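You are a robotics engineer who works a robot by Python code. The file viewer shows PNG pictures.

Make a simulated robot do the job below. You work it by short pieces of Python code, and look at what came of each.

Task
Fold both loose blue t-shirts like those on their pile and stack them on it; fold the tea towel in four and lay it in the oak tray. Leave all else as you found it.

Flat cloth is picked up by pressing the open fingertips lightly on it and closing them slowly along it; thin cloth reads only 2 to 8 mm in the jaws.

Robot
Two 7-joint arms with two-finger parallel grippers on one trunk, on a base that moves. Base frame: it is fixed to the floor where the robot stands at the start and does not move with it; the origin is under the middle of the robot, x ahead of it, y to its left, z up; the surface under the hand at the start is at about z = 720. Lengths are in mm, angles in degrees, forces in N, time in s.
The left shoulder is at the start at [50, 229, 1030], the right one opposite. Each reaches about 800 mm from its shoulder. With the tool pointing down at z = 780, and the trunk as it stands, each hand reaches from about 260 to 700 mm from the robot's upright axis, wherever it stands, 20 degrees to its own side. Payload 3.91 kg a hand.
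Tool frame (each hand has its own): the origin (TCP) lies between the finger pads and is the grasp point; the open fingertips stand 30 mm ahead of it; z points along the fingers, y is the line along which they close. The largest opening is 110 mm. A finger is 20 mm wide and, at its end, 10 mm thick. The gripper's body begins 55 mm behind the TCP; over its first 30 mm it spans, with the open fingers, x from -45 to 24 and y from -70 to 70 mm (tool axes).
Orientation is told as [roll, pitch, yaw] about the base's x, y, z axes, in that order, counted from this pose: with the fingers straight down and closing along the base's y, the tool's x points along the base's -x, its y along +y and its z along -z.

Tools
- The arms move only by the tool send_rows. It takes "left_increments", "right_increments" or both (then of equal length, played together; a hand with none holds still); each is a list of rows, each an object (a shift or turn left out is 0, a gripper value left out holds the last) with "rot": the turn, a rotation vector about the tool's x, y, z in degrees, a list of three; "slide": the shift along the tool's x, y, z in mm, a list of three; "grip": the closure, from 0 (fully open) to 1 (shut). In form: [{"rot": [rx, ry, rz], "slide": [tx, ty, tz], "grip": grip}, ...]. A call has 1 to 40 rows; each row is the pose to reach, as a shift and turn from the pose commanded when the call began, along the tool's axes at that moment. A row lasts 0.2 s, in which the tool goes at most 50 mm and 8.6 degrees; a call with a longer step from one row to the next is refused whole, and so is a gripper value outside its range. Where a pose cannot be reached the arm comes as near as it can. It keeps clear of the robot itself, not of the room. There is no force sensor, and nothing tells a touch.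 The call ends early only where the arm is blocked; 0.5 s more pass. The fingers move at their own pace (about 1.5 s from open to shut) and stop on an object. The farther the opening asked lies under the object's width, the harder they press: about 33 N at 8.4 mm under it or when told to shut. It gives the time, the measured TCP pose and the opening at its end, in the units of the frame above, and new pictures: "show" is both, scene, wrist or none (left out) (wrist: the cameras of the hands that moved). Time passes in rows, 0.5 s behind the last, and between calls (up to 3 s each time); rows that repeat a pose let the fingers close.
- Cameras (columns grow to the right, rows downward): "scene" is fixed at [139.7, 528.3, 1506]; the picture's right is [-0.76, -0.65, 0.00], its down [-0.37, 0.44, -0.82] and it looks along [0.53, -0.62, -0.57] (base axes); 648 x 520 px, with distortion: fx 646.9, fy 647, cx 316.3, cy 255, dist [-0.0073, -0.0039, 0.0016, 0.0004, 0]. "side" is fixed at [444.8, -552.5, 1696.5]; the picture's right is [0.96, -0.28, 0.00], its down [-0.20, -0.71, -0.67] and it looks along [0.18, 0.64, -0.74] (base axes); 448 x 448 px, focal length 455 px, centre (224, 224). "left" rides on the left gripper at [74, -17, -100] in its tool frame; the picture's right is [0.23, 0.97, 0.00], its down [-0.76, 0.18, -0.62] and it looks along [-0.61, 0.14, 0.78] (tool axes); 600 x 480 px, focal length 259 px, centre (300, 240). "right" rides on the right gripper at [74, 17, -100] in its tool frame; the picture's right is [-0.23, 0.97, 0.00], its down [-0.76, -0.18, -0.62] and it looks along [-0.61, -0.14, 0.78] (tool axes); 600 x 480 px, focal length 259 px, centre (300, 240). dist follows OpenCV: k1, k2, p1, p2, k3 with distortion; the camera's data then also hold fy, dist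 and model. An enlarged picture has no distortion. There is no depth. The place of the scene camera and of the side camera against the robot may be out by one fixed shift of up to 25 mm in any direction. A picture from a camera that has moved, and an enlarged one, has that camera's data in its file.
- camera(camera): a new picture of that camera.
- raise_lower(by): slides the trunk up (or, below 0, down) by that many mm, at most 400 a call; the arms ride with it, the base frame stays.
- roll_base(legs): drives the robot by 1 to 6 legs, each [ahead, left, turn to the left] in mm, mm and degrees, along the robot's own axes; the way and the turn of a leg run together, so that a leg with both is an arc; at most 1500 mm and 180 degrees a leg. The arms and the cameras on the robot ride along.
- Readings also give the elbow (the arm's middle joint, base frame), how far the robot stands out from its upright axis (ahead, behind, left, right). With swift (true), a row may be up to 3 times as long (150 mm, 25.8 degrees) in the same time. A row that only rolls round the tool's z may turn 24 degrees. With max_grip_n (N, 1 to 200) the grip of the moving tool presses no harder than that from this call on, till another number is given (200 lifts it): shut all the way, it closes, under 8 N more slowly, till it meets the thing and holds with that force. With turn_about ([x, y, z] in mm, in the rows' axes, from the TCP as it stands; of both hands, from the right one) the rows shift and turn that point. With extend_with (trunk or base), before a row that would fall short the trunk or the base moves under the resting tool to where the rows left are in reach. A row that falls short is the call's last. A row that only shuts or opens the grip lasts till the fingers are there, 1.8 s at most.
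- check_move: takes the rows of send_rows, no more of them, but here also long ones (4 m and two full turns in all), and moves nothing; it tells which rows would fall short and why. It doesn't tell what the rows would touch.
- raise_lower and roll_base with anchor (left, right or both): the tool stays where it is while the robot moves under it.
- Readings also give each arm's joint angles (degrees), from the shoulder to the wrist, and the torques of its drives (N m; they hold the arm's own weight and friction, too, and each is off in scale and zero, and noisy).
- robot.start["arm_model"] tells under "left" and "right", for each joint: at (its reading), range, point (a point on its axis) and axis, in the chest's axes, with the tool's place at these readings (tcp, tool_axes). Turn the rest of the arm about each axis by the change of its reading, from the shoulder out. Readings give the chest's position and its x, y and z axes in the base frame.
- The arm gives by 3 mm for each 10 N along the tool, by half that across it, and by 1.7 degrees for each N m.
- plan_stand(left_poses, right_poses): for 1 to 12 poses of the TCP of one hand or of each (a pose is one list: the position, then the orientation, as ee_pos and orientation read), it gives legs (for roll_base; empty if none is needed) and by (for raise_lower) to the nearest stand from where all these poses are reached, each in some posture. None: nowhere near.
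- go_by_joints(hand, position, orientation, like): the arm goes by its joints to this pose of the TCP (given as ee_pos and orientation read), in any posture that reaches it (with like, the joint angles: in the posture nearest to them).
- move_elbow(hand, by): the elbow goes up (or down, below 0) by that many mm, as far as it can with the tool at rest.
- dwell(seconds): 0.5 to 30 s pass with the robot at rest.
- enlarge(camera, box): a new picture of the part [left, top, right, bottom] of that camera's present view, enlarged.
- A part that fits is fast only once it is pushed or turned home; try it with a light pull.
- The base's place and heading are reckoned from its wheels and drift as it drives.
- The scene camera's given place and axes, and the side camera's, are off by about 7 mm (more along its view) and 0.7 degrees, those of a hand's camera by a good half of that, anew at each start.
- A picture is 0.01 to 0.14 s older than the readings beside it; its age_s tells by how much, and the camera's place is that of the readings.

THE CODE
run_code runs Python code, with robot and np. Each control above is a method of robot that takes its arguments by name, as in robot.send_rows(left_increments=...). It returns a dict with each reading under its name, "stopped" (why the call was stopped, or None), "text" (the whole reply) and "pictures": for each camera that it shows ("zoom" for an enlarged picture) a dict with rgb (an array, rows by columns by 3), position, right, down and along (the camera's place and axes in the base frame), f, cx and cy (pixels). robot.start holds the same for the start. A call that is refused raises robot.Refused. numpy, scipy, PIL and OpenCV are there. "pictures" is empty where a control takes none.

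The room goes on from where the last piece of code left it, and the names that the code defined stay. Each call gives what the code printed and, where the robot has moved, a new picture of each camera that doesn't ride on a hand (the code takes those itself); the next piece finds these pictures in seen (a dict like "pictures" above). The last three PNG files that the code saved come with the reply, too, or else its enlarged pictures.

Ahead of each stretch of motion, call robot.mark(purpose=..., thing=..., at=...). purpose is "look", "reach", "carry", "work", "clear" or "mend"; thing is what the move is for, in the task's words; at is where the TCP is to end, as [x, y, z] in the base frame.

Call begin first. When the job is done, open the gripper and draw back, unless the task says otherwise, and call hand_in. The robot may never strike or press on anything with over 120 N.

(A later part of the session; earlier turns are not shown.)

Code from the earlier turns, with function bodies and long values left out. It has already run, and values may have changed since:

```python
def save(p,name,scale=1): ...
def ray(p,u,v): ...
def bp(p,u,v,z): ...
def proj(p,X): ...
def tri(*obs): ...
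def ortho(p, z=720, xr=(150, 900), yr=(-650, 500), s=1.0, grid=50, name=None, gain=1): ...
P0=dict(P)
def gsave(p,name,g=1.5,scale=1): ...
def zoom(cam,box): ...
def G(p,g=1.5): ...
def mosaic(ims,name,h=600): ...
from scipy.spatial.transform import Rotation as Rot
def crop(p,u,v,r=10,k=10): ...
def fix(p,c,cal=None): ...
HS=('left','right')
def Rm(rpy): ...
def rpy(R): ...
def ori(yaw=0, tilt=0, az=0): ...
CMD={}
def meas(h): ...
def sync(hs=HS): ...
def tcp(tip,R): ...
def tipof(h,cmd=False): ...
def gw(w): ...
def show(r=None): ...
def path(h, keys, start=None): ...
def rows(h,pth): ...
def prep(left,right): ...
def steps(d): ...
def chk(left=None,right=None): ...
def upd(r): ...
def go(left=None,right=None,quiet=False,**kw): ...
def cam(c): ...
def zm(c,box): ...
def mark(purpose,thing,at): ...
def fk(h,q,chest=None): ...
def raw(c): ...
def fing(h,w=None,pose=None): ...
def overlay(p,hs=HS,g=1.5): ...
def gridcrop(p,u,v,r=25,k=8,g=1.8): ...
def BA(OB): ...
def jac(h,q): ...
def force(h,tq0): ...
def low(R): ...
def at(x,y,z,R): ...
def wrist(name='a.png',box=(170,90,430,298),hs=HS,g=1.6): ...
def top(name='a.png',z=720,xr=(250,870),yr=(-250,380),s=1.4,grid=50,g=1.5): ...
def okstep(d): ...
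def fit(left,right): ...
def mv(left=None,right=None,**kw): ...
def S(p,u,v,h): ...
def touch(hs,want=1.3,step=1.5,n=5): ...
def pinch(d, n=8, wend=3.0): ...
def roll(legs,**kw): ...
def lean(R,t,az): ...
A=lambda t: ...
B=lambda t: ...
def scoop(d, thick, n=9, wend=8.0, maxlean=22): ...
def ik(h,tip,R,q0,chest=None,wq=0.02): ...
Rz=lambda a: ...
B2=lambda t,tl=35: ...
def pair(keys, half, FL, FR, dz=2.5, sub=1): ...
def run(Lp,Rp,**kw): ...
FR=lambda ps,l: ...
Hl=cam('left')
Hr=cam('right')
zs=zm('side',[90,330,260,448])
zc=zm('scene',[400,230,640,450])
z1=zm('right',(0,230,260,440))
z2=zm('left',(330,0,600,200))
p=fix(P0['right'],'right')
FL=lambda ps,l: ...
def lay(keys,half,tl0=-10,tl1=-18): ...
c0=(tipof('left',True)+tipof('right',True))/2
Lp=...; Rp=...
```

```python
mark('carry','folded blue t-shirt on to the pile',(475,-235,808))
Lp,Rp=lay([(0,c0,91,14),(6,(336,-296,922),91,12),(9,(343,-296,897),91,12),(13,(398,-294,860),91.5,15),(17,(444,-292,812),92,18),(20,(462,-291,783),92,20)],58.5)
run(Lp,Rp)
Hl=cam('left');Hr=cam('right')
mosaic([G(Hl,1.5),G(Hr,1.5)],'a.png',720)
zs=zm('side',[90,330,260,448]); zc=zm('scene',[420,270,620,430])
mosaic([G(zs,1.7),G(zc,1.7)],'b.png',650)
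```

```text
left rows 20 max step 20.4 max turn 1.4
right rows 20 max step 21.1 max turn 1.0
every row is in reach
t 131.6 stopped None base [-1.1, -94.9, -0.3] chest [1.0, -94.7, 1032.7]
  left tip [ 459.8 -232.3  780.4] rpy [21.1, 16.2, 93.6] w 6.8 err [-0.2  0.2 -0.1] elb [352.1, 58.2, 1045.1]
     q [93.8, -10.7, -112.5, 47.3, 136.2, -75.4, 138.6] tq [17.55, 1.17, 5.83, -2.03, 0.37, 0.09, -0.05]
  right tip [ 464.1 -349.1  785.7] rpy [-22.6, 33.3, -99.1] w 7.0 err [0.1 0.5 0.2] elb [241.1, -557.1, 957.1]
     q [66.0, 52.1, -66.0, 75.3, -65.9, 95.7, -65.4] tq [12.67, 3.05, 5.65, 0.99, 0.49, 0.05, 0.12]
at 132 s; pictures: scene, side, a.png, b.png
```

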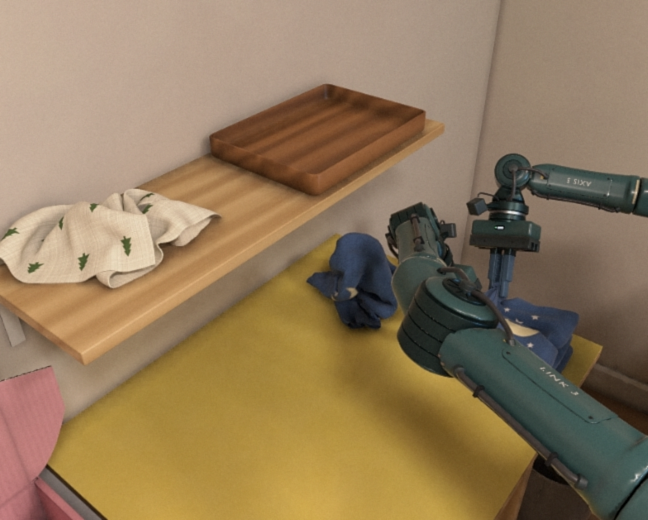

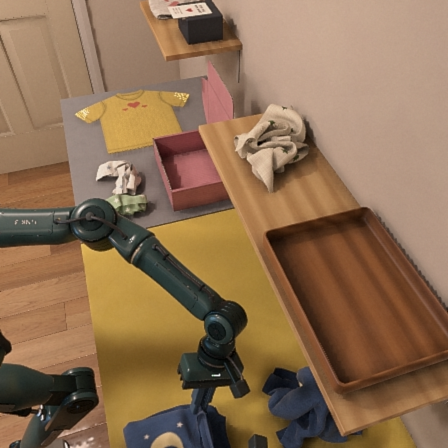

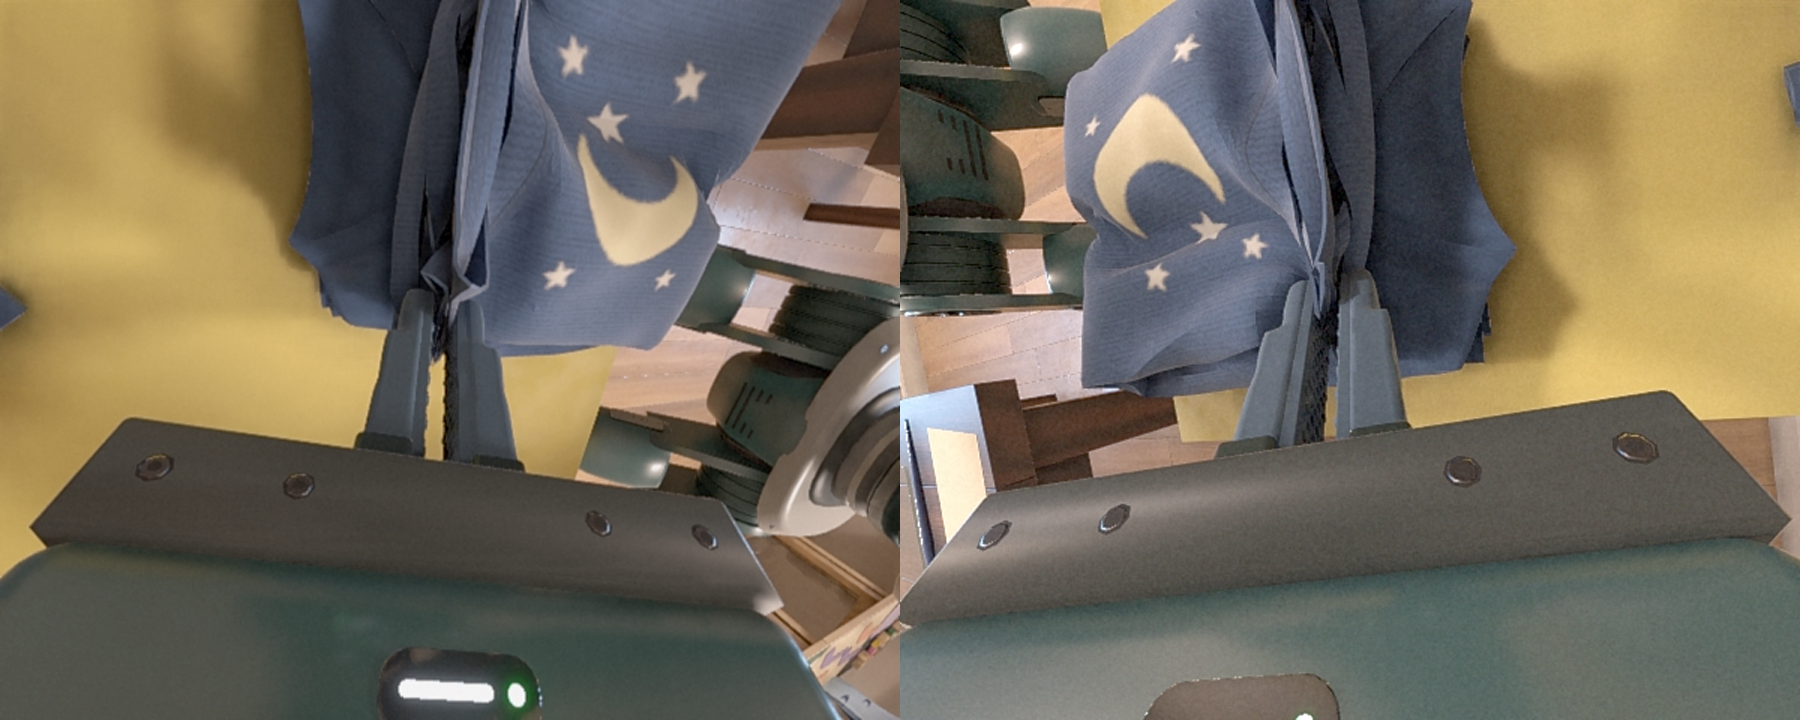

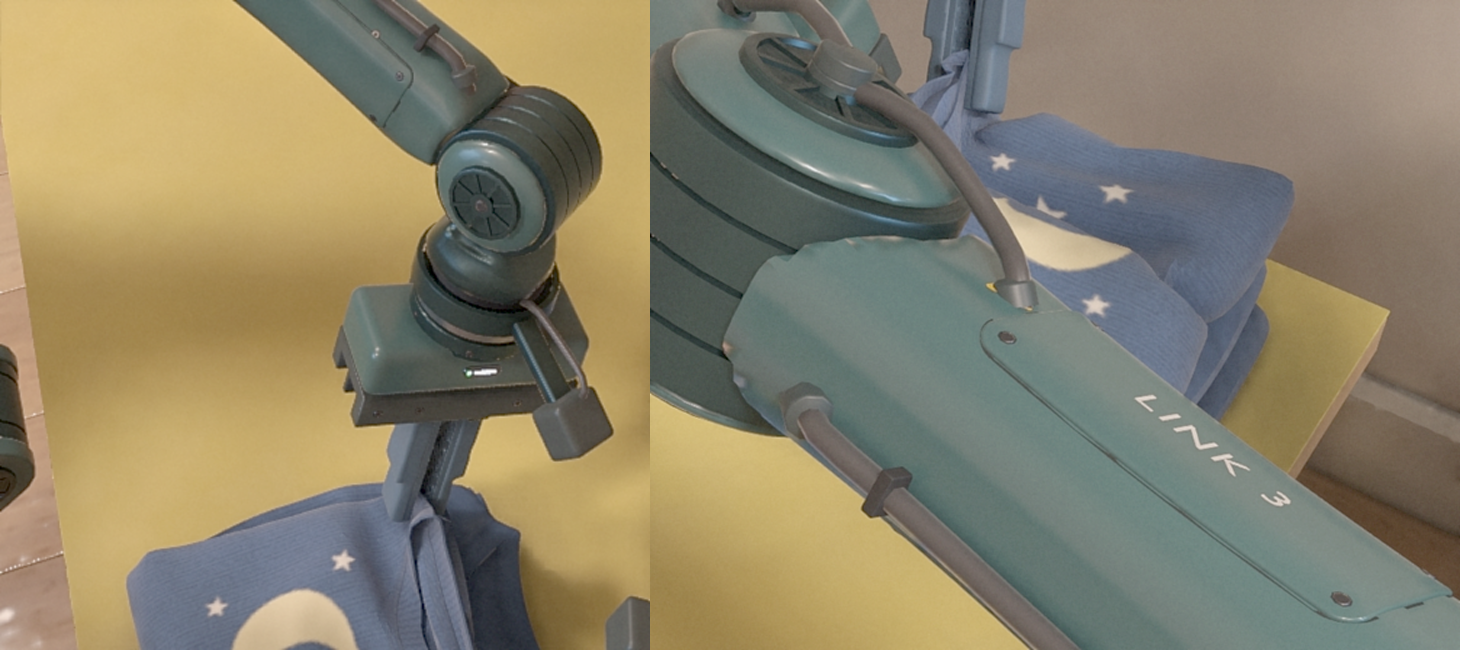

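```python
print('star',tri(S(Hl,665,279,720),S(Hr,192,127,720)),tri(S(Hl,689,82,720),S(Hr,256,277,720)))
print('corner L',tri(S(Hl,660,347,720),S(Hr,172,80,720)),'dent',tri(S(Hl,706,200,720),S(Hr,197,235,720)))
a=ortho(Hl,z=775,xr=(280,550),yr=(-420,-180),s=3,grid=20,gain=1.4);b=ortho(Hr,z=775,xr=(280,550),yr=(-420,-180),s=3,grid=20,gain=1.4)
mosaic([a,b],'a.png',810)
```

```text
star (array([ 361.5, -257.6,  794.8]), [1.2, 1.2]) (array([ 381.5, -326.2,  790.4]), [1.2, 1.2])
corner L (array([ 333.8, -221.4,  783.9]), [0.2, 0.2]) dent (array([ 328.7, -294.1,  777.7]), [2.7, 2.7])
at 132 s; pictures: a.png
```

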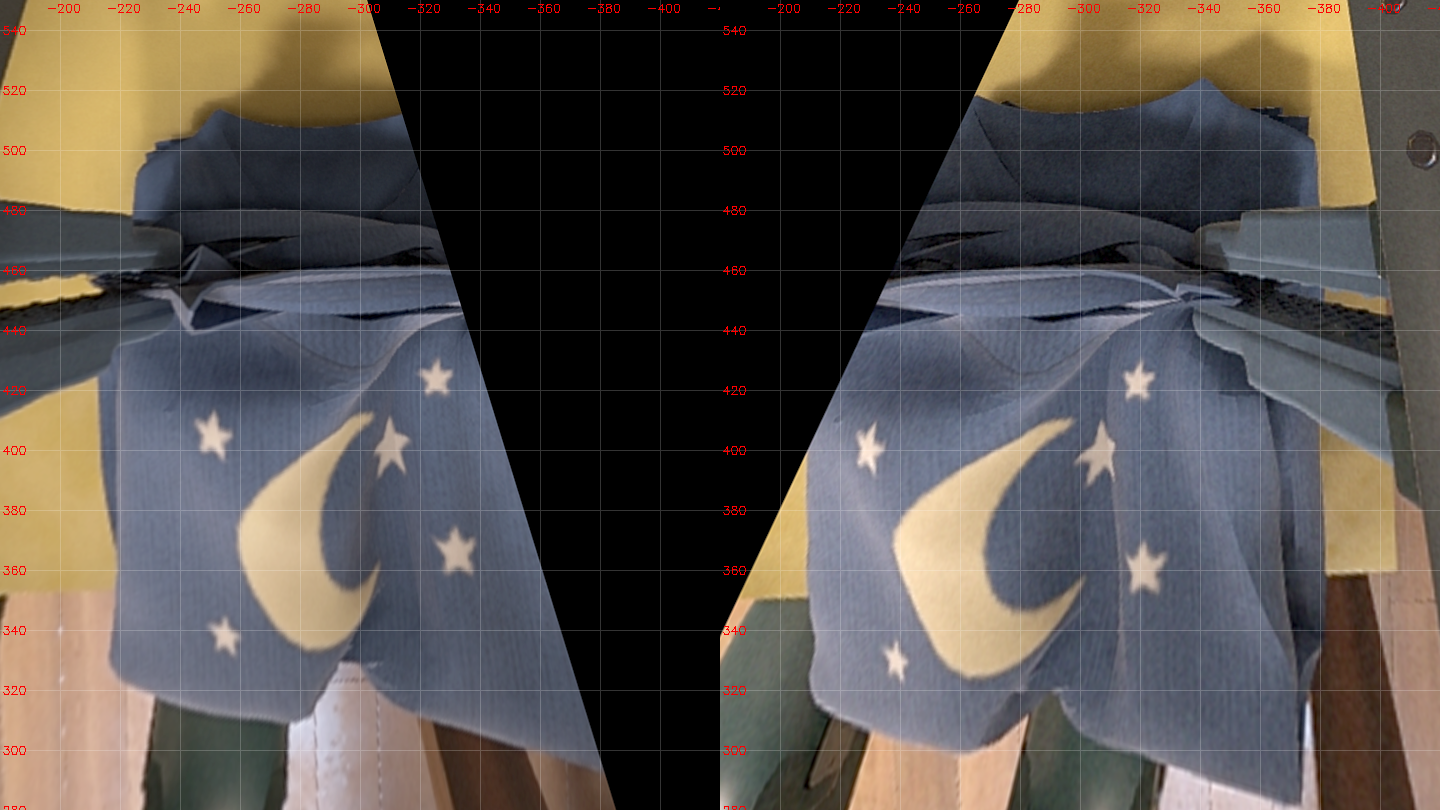

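```python
RLe=CMD['left'][1]; RRe=CMD['right'][1]
mark('clear','folded blue t-shirt on the pile',(505,-232,800))
mv([(2,(465,-232,771),RLe,0),(4,(473,-232,770),RLe,24),(8,(507,-231,772),lean(RLe,-10,181),26),(12,(500,-232,822),lean(RLe,-20,181),30),(18,(420,-225,850),lean(ori(85,0),20,-90),40)],
   [(2,(471,-349,775),RRe,0),(4,(479,-349,774),RRe,24),(8,(513,-348,776),lean(RRe,-10,181),26),(12,(506,-350,826),lean(RRe,-20,181),30),(18,(420,-365,850),lean(ori(-88,0),30,90),40)])
Hl=cam('left');Hr=cam('right')
mosaic([G(Hl,1.5),G(Hr,1.5)],'a.png',720)
zs=zm('side',[90,330,260,448]); zc=zm('scene',[420,270,620,430])
mosaic([G(zs,1.7),G(zc,1.7)],'b.png',650)
```

```text
left rows 18 max step 19.9 max turn 2.9
right rows 18 max step 21.3 max turn 2.9
every row is in reach
t 136.0 stopped None base [-1.1, -94.9, -0.3] chest [1.1, -94.7, 1033.7]
  left tip [ 419.9 -225.2  849.8] rpy [-1.7, 19.6, 84.8] w 40.3 err [-0.1 -0.4 -0.2] elb [336.0, 119.0, 1158.0]
     q [115.1, 0.6, -115.2, 87.9, 124.2, -49.6, 158.2] tq [13.91, 2.01, 7.13, -3.63, 0.04, 0.34, -0.15]
  right tip [ 419.9 -364.5  849.9] rpy [1.1, 29.9, -87.9] w 40.0 err [-0.1  0.5 -0.1] elb [157.0, -613.0, 996.0]
     q [65.1, 72.1, -59.1, 106.2, -69.9, 82.7, -59.7] tq [8.8, 3.65, 5.92, 0.1, 0.39, -0.24, 0.12]
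at 136 s; pictures: scene, side, a.png, b.png
```

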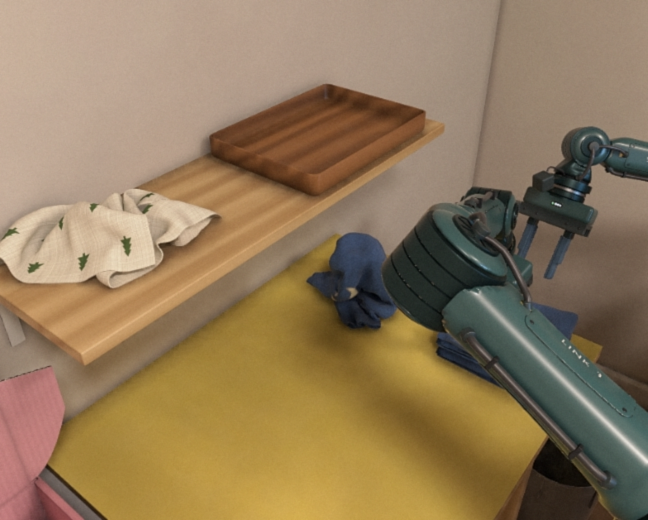

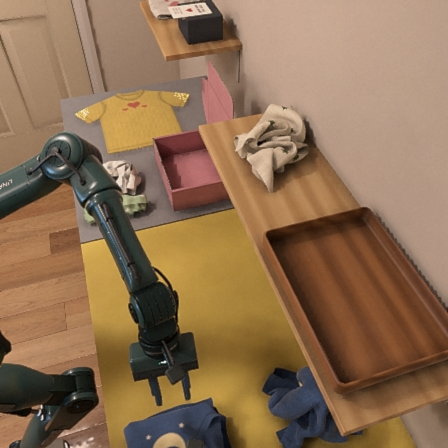

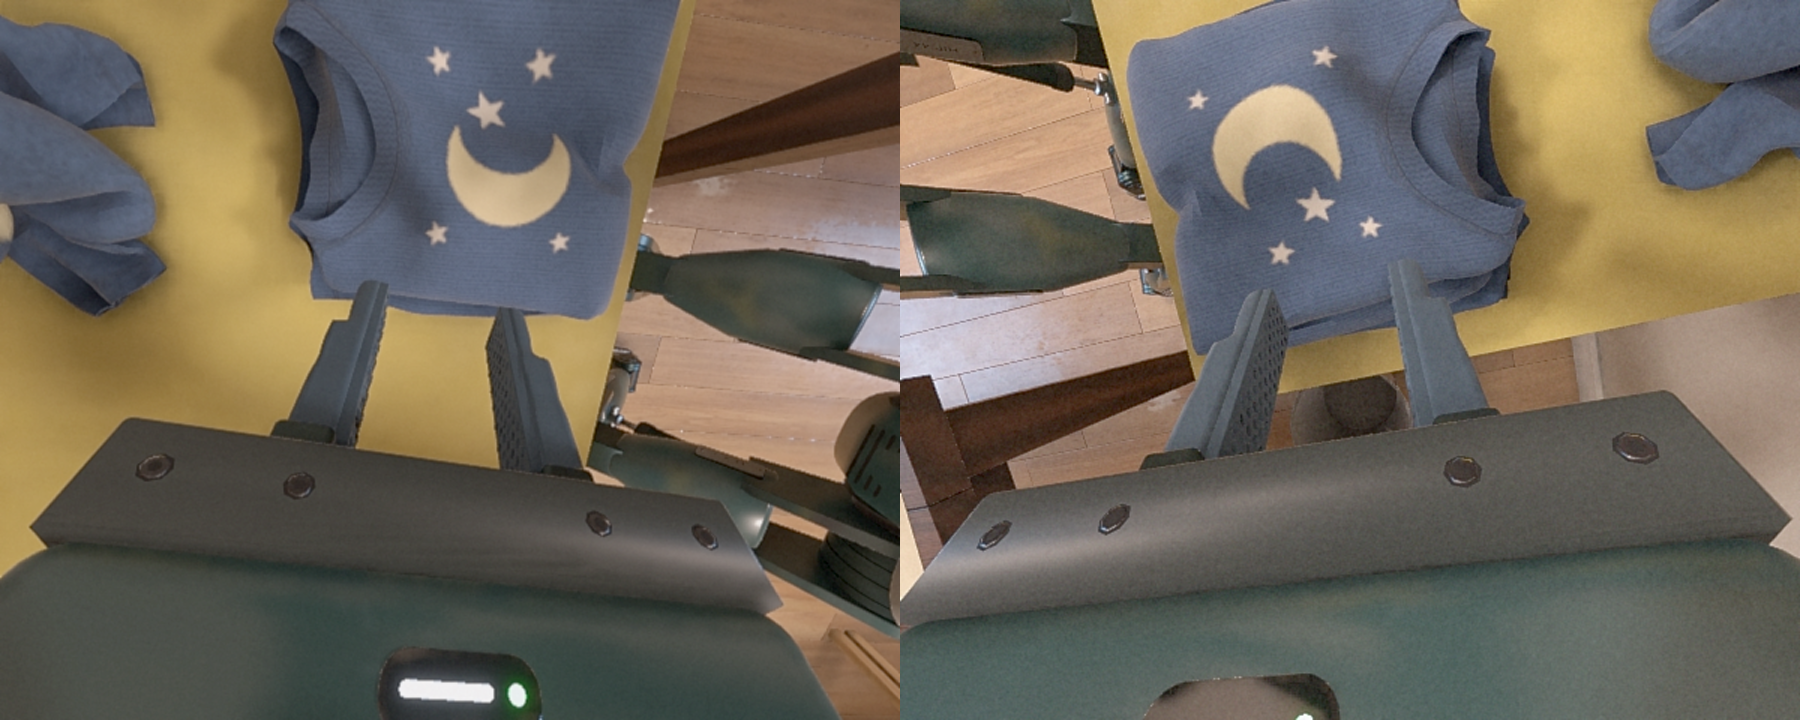

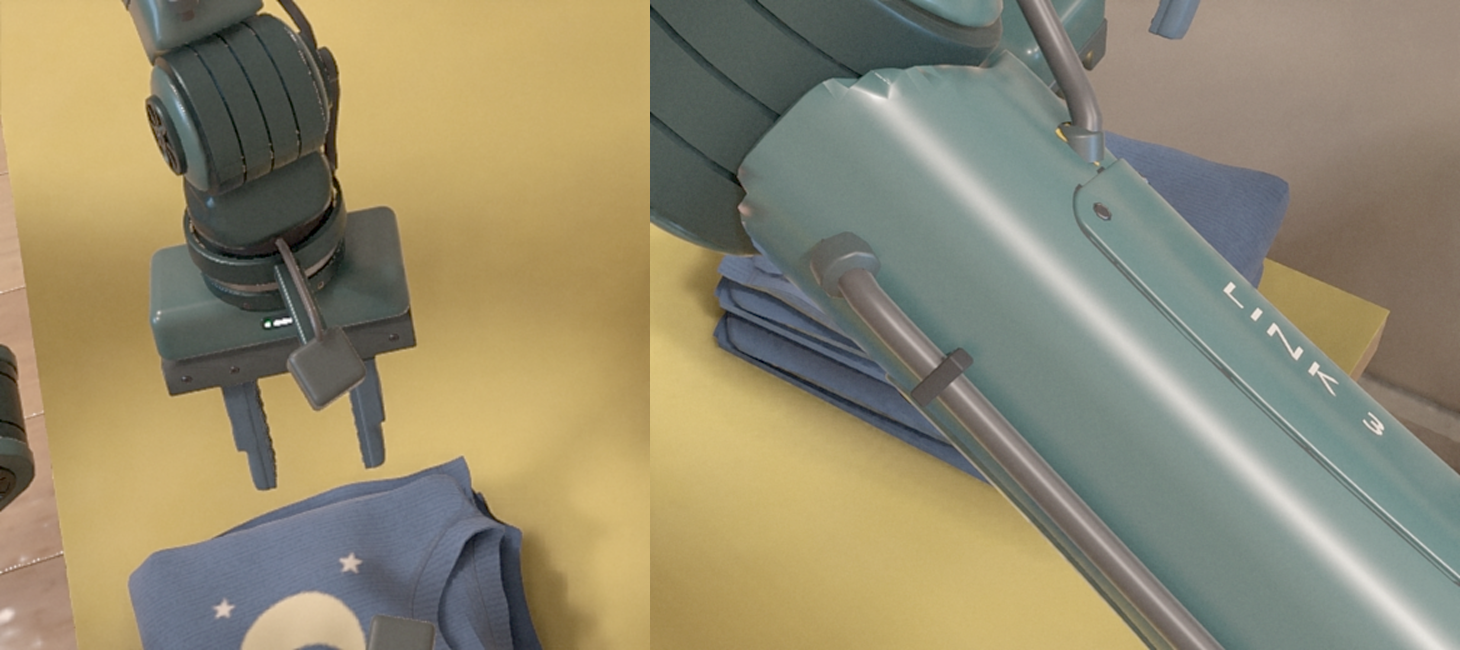

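```python
RL=lean(ori(88,0),20,-90); RR=lean(ori(-88,0),30,90)
mark('work','folded blue t-shirt, pat the fold flat',(368,-245,795))
mv([(4,(370,-254,815),RL,36),(9,(368,-256,768),RL,36),(11,(368,-251,763),RL,36),(15,(372,-245,815),RL,36),(20,(420,-190,880),RL,50)],
   [(4,(362,-345,820),RR,36),(9,(360,-343,773),RR,36),(11,(360,-348,768),RR,36),(15,(364,-352,820),RR,36),(20,(430,-370,880),RR,50)])
Hl=cam('left');Hr=cam('right')
mosaic([G(Hl,1.5),G(Hr,1.5)],'a.png',720)
```

```text
left rows 20 max step 26.4 max turn 0.9
right rows 20 max step 24.6 max turn 0.0
every row is in reach
t 140.4 stopped None base [-1.1, -94.9, -0.3] chest [1.1, -94.7, 1033.8]
  left tip [ 420.1 -190.3  880.6] rpy [-0.7, 20.0, 87.8] w 49.9 err [ 0.1 -0.3  0.6] elb [325.0, 154.9, 1179.9]
     q [119.7, 7.1, -115.2, 93.1, 127.3, -51.1, 158.3] tq [14.01, 1.62, 7.05, -3.9, 0.04, 0.34, -0.05]
  right tip [ 430.5 -369.5  880.7] rpy [1.0, 30.2, -87.6] w 49.9 err [0.6 0.4 0.6] elb [169.0, -609.1, 1001.1]
     q [69.4, 70.0, -57.9, 102.6, -68.2, 87.9, -59.3] tq [9.54, 2.69, 6.17, 0.03, 0.33, -0.21, 0.13]
at 140 s; pictures: scene, side, a.png
```

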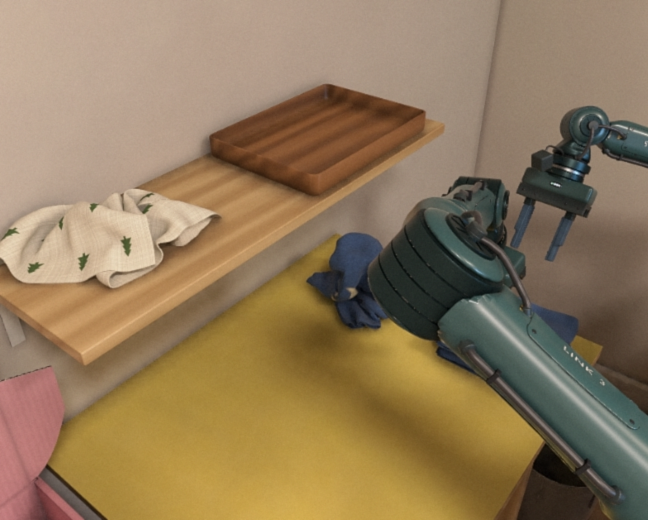

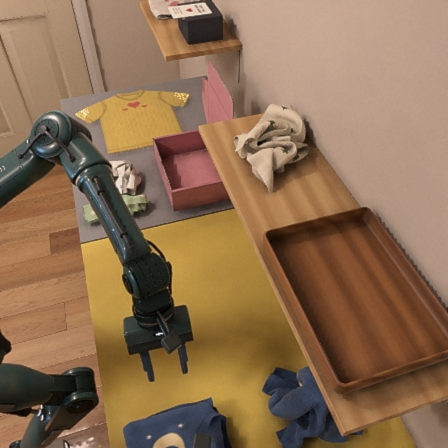

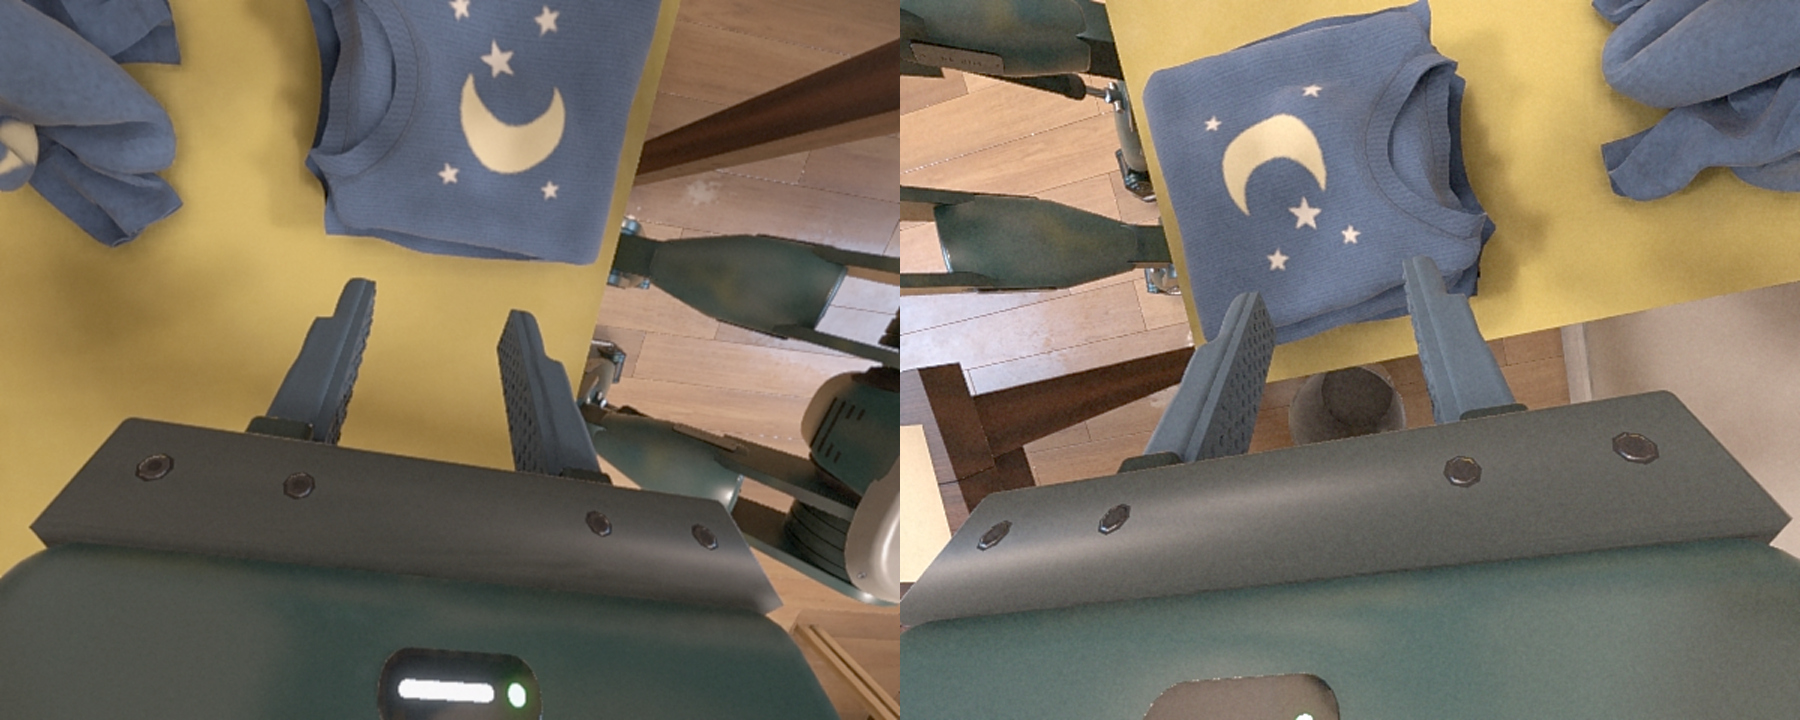

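```python
for a,b in (((549,190),(313,124)),((449,174),(411,90)),((498,59),(405,214)),((547,20),(377,260))): print(tri(S(Hl,*a,720),S(Hr,*b,720)))
C1=zm('side',[255,355,365,448]); C2=zm('scene',[295,220,425,340]); C3=zm('left',[0,0,180,180]); C4=zm('right',[430,0,600,160])
mosaic([G(C1,1.9),G(C2,1.9)],'a.png',800); mosaic([G(C3,1.9),G(C4,1.9)],'b.png',700)
```

```text
(array([ 362.3, -253.4,  781. ]), [0.2, 0.2])
(array([ 423. , -250.6,  786.6]), [0.6, 0.6])
(array([ 406.1, -312.4,  776.1]), [0.5, 0.5])
(array([ 383.1, -335.8,  772.9]), [0.2, 0.2])
at 140 s; pictures: a.png, b.png
```

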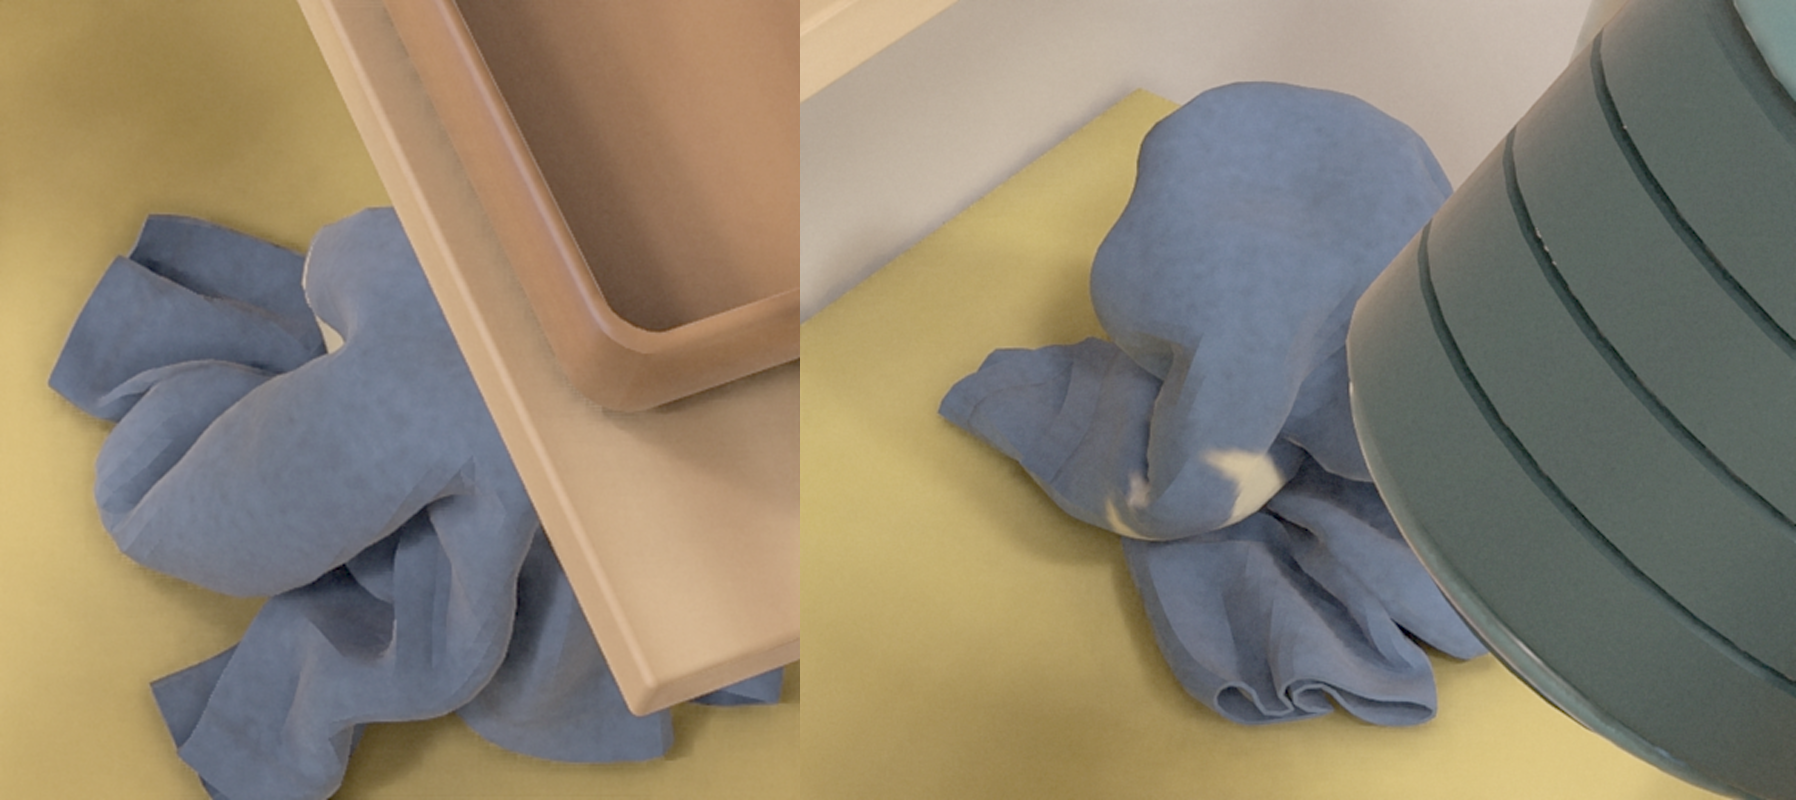

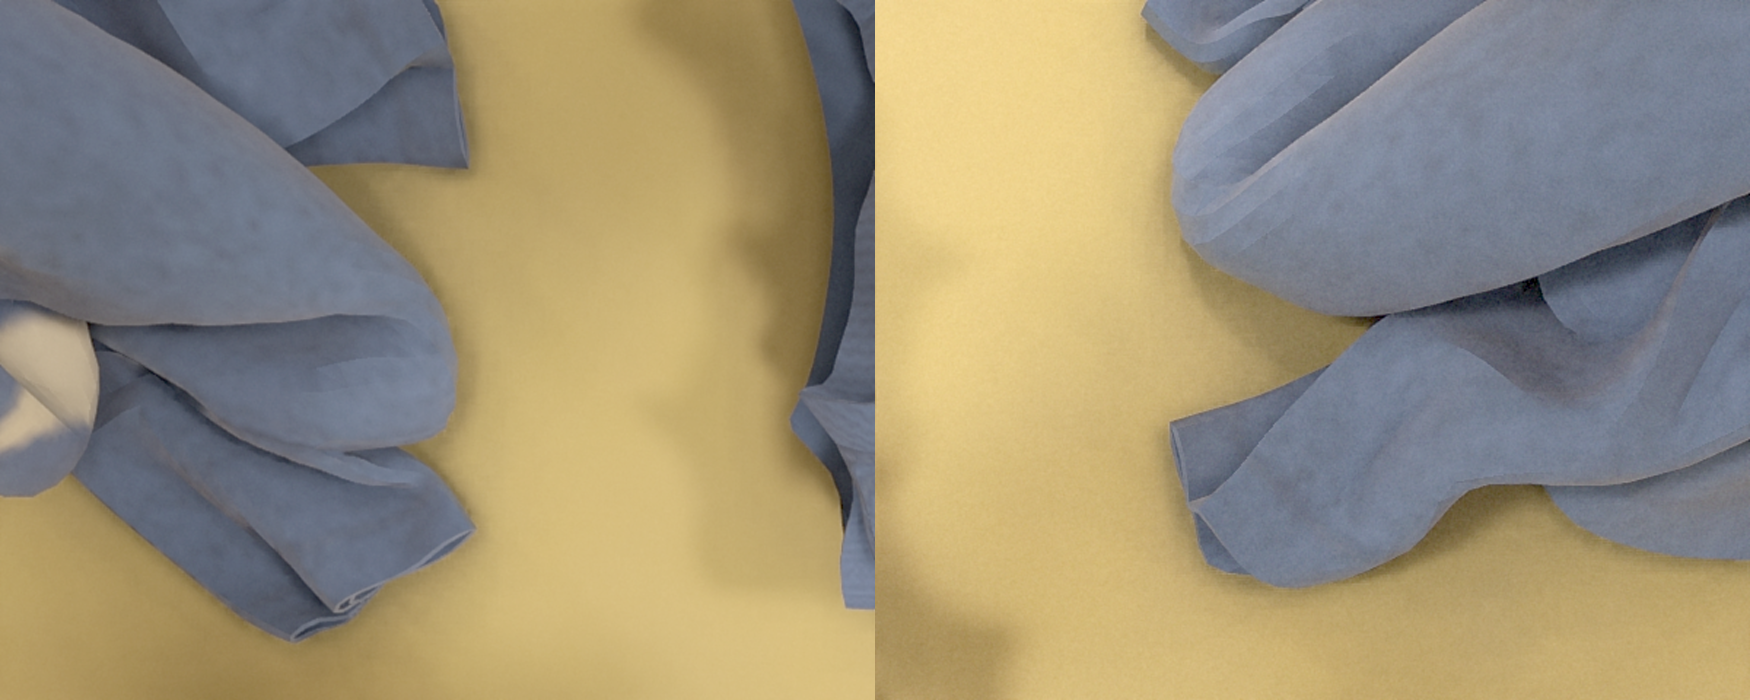

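```python
print('end2',tri(S(C1,148,215,800),S(C2,425,715,800),S(C3,295,640,700)))
print('end1',tri(S(C1,50,385,800),S(C2,635,715,800),S(C3,474,530,700),S(C4,268,14,700)))
print('pleat',tri(S(C1,120,257,800),S(C2,495,690,800),S(C3,338,607,700)))
print('hem corner',tri(S(C1,151,684,800),S(C3,468,167,700),S(C4,296,423,700)))
print('hem fold',tri(S(C1,179,747,800),S(C3,450,62,700),S(C4,317,503,700)))
print('lobe',tri(S(C1,130,520,800),S(C3,420,330,700),S(C4,335,210,700)))
a=ortho(C3,z=724,xr=(570,720),yr=(-350,-140),s=4,grid=20,gain=1.8);b=ortho(C4,z=727,xr=(570,720),yr=(-370,-160),s=4,grid=20,gain=1.8)
mosaic([a,b],'a.png',600)
```

```text
end2 (array([ 650.2, -169.9,  724.3]), [2.9, 2.6, 1.7])
end1 (array([ 605.7, -207.7,  722.1]), [3.7, 1.4, 3.8, 1.8])
pleat (array([ 635.6, -182.4,  731.2]), [3.4, 2.1, 3.4])
hem corner (array([ 609.4, -292.6,  711.1]), [2.4, 2.8, 3.8])
hem fold (array([ 610. , -312.4,  716.4]), [1.9, 3.1, 3.5])
lobe (array([ 616.4, -251.7,  721.5]), [2.4, 2.3, 3.2])
at 140 s; pictures: a.png
```

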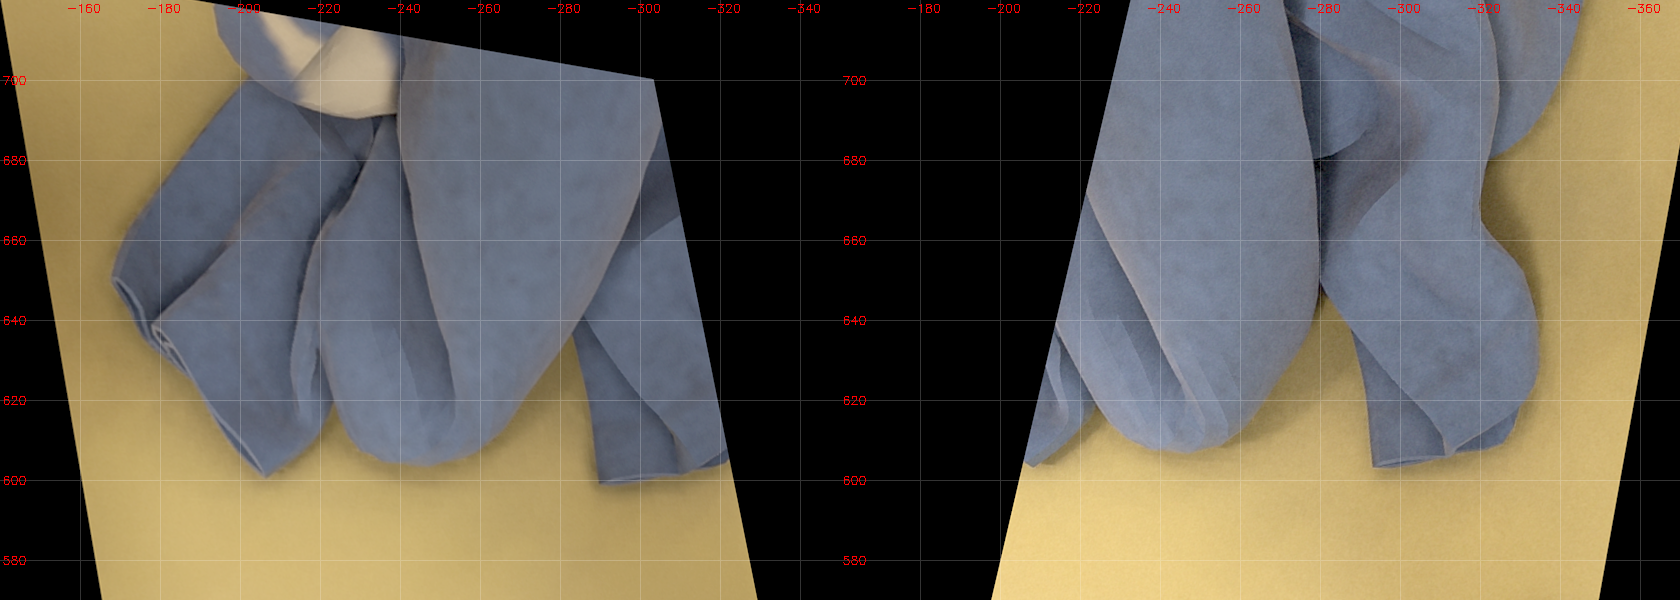

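```python
def wr(tip,R): return (np.array(tip)-220*R[:,2]).round(0)
RL=ori(-35,35,-35); RR=lean(ori(-270,15,90),5,0)
print(wr((655,-177,755),RL),wr((612,-296,750),RR))
mark('reach','crumpled blue t-shirt, sleeve and hem corner',(648,-172,750))
L=[(8,(480,-150,860),ori(30,25,-60),40),(15,(590,-150,790),ori(-25,35,-38),28),(20,(657,-178,755),RL,25)]
Rr=[(5,(450,-370,875),ori(-135,22,90),45),(10,(500,-350,860),ori(-185,15,80),40),(15,(570,-320,810),lean(ori(-235,15,90),8,0),32),(20,(610,-297,752),RR,28)]
L,Rr=fit(L,Rr); r=chk(L,Rr)
```

```text
[ 552. -105.  935.] [ 593. -353.  962.]
left rows 27 max step 16.3 max turn 7.3
right rows 27 max step 16.9 max turn 8.4
right hand would fall short: row 27 (row 27: joint 7 at its end (1 is at the shoulder); short by 1.0 mm and 82.0 degrees; another posture of the arm reaches the last pose; with extend_with the robot looks for a place from which the rows are in reach)
at 140 s; pictures: scene, side
```

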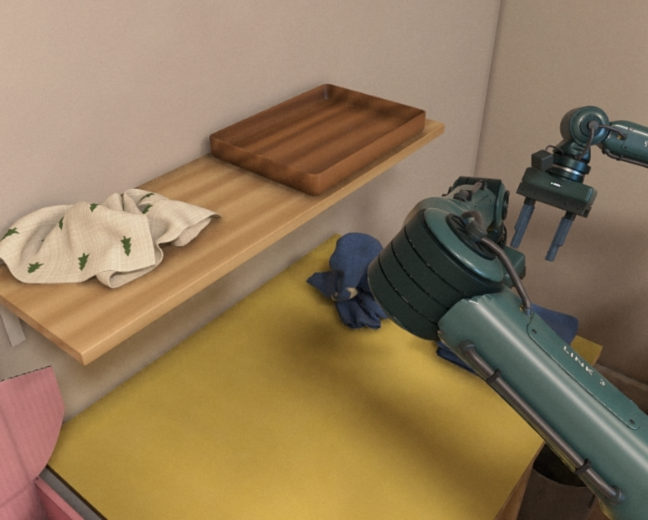

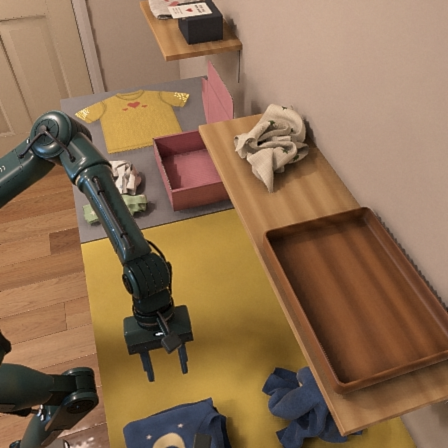

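```python
def rows(h,pth):
    p0,Q0=CMD[h]; out=[]; prev=np.zeros(3)
    for p,R,g in pth:
        v=Rot.from_matrix(Q0.T@R).as_rotvec(degrees=True); n=np.linalg.norm(v)
        if n>90:
            alt=v-360*v/n
            if np.linalg.norm(alt-prev)<np.linalg.norm(v-prev): v=alt
        prev=v; out.append(dict(slide=[float(x) for x in Q0.T@(p-p0)],rot=[float(x) for x in v],grip=g))
    return out
mv(L,Rr)
Hl=zm('left',(130,30,470,302));Hr=zm('right',(130,30,470,302))
mosaic([G(Hl,1.8),G(Hr,1.8)],'a.png',700)
a=ortho(Hl,z=722,xr=(600,720),yr=(-240,-120),s=6,grid=10,gain=1.8);b=ortho(Hr,z=724,xr=(570,690),yr=(-360,-240),s=6,grid=10,gain=1.8)
mosaic([a,b],'b.png',720)
```

```text
left rows 27 max step 16.3 max turn 7.3
right rows 27 max step 16.9 max turn 8.4
every row is in reach
t 146.5 stopped None base [-1.1, -94.9, -0.3] chest [0.9, -94.4, 1033.0]
  left tip [ 656.7 -178.2  755.3] rpy [0.1, -35.0, -35.3] w 25.5 err [-0.3 -0.2  0.3] elb [360.0, 103.1, 1033.0]
     q [91.7, -2.5, -117.2, 52.2, 93.7, -36.8, 25.1] tq [19.09, 0.76, 5.84, -2.34, -0.3, 0.63, -0.06]
  right tip [ 610.5 -296.6  752.1] rpy [-4.9, -14.9, 91.0] w 28.1 err [0.6 0.5 0.1] elb [316.1, -471.0, 964.1]
     q [74.2, 31.8, -72.7, 60.6, -94.6, 80.1, 115.4] tq [15.93, 0.19, 5.23, 0.74, 0.2, -0.11, 0.16]
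at 146 s; pictures: scene, side, a.png, b.png
```

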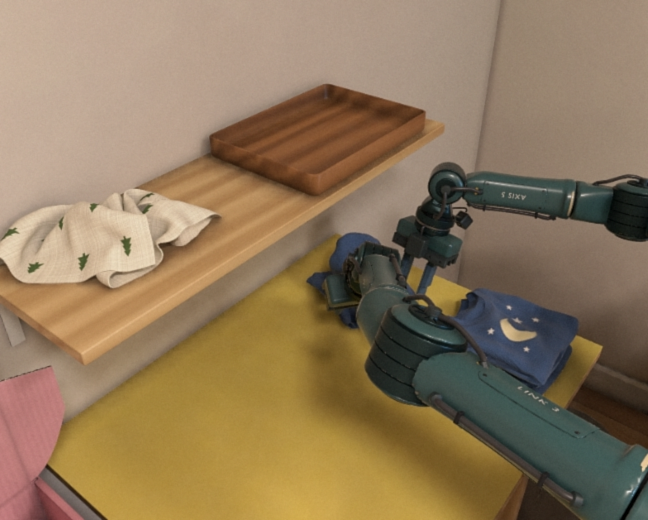

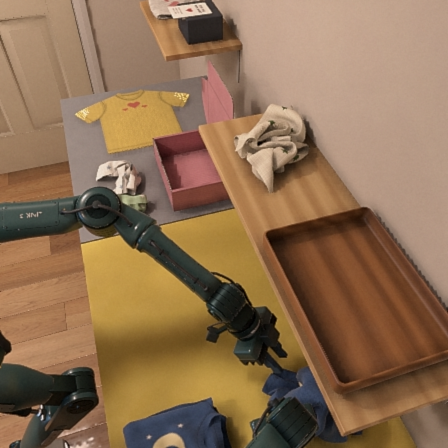

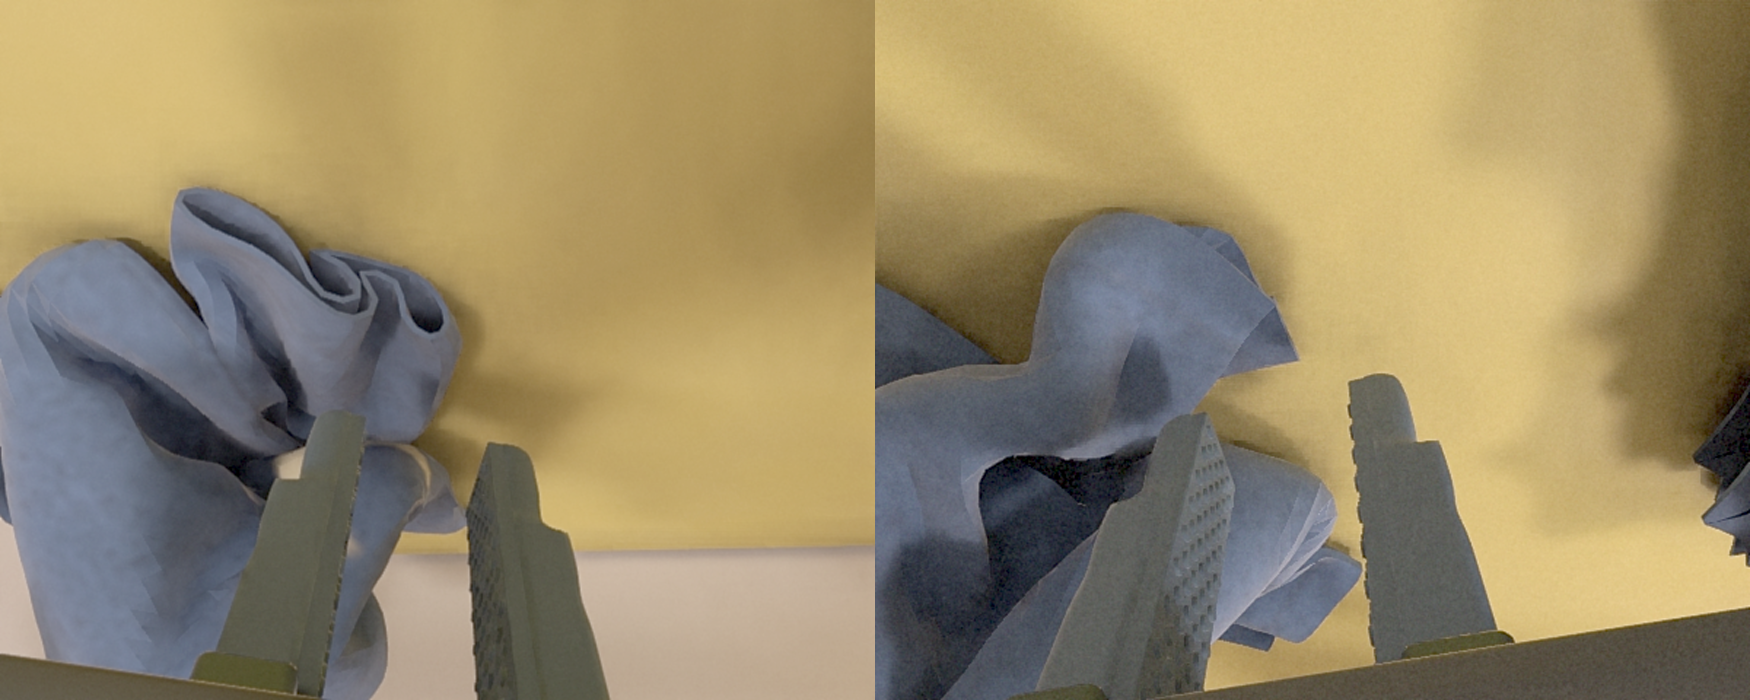

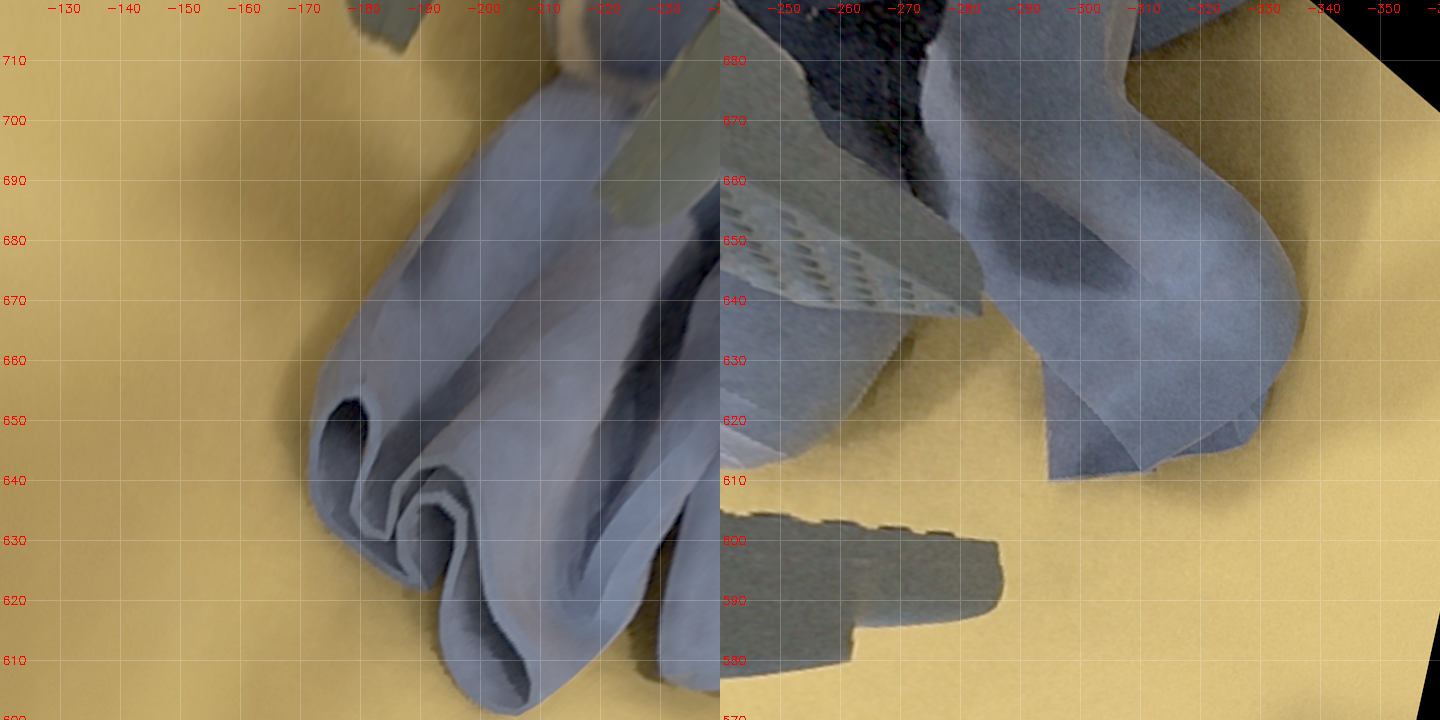

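```python
mv([(5,at(658.5,-184.5,717,RL),RL,25)],[(5,at(618,-294,722.5,RR),RR,24)],quiet=True)
touch(HS)
pinch({'left':(-0.57,-0.82),'right':(1,0)},n=7)
wrist('a.png',box=(130,50,470,322),g=1.8)
```

```text
left rows 5 max step 9.8 max turn 0.0
right rows 5 max step 8.4 max turn 0.0
every row is in reach
touch left [ 658.2 -184.5  723.4] defl [-0.3  0.   2.4]
touch right [ 618.  -294.1  726.6] defl [ 0.  -0.1  1.7]
t 150.9 stopped None base [-1.1, -94.9, -0.3] chest [0.4, -94.3, 1033.0]
  left tip [ 652.6 -192.8  723.3] rpy [0.0, -35.1, -35.1] w 2.1 err [0.4 0.7 2.3] elb [357.1, 83.1, 1013.0]
     q [88.0, -6.4, -119.8, 47.4, 94.0, -34.3, 25.6] tq [15.74, -0.32, 4.8, -1.73, -0.01, 0.18, -0.15]
  right tip [ 628.4 -293.7  727.5] rpy [-5.3, -14.9, 91.4] w 2.1 err [-0.1  0.4  1.7] elb [326.0, -448.1, 959.0]
     q [73.9, 27.1, -74.5, 51.3, -93.9, 77.0, 110.2] tq [14.47, 0.6, 3.69, 0.57, 0.03, -0.03, 0.14]
at 151 s; pictures: scene, side, a.png
```

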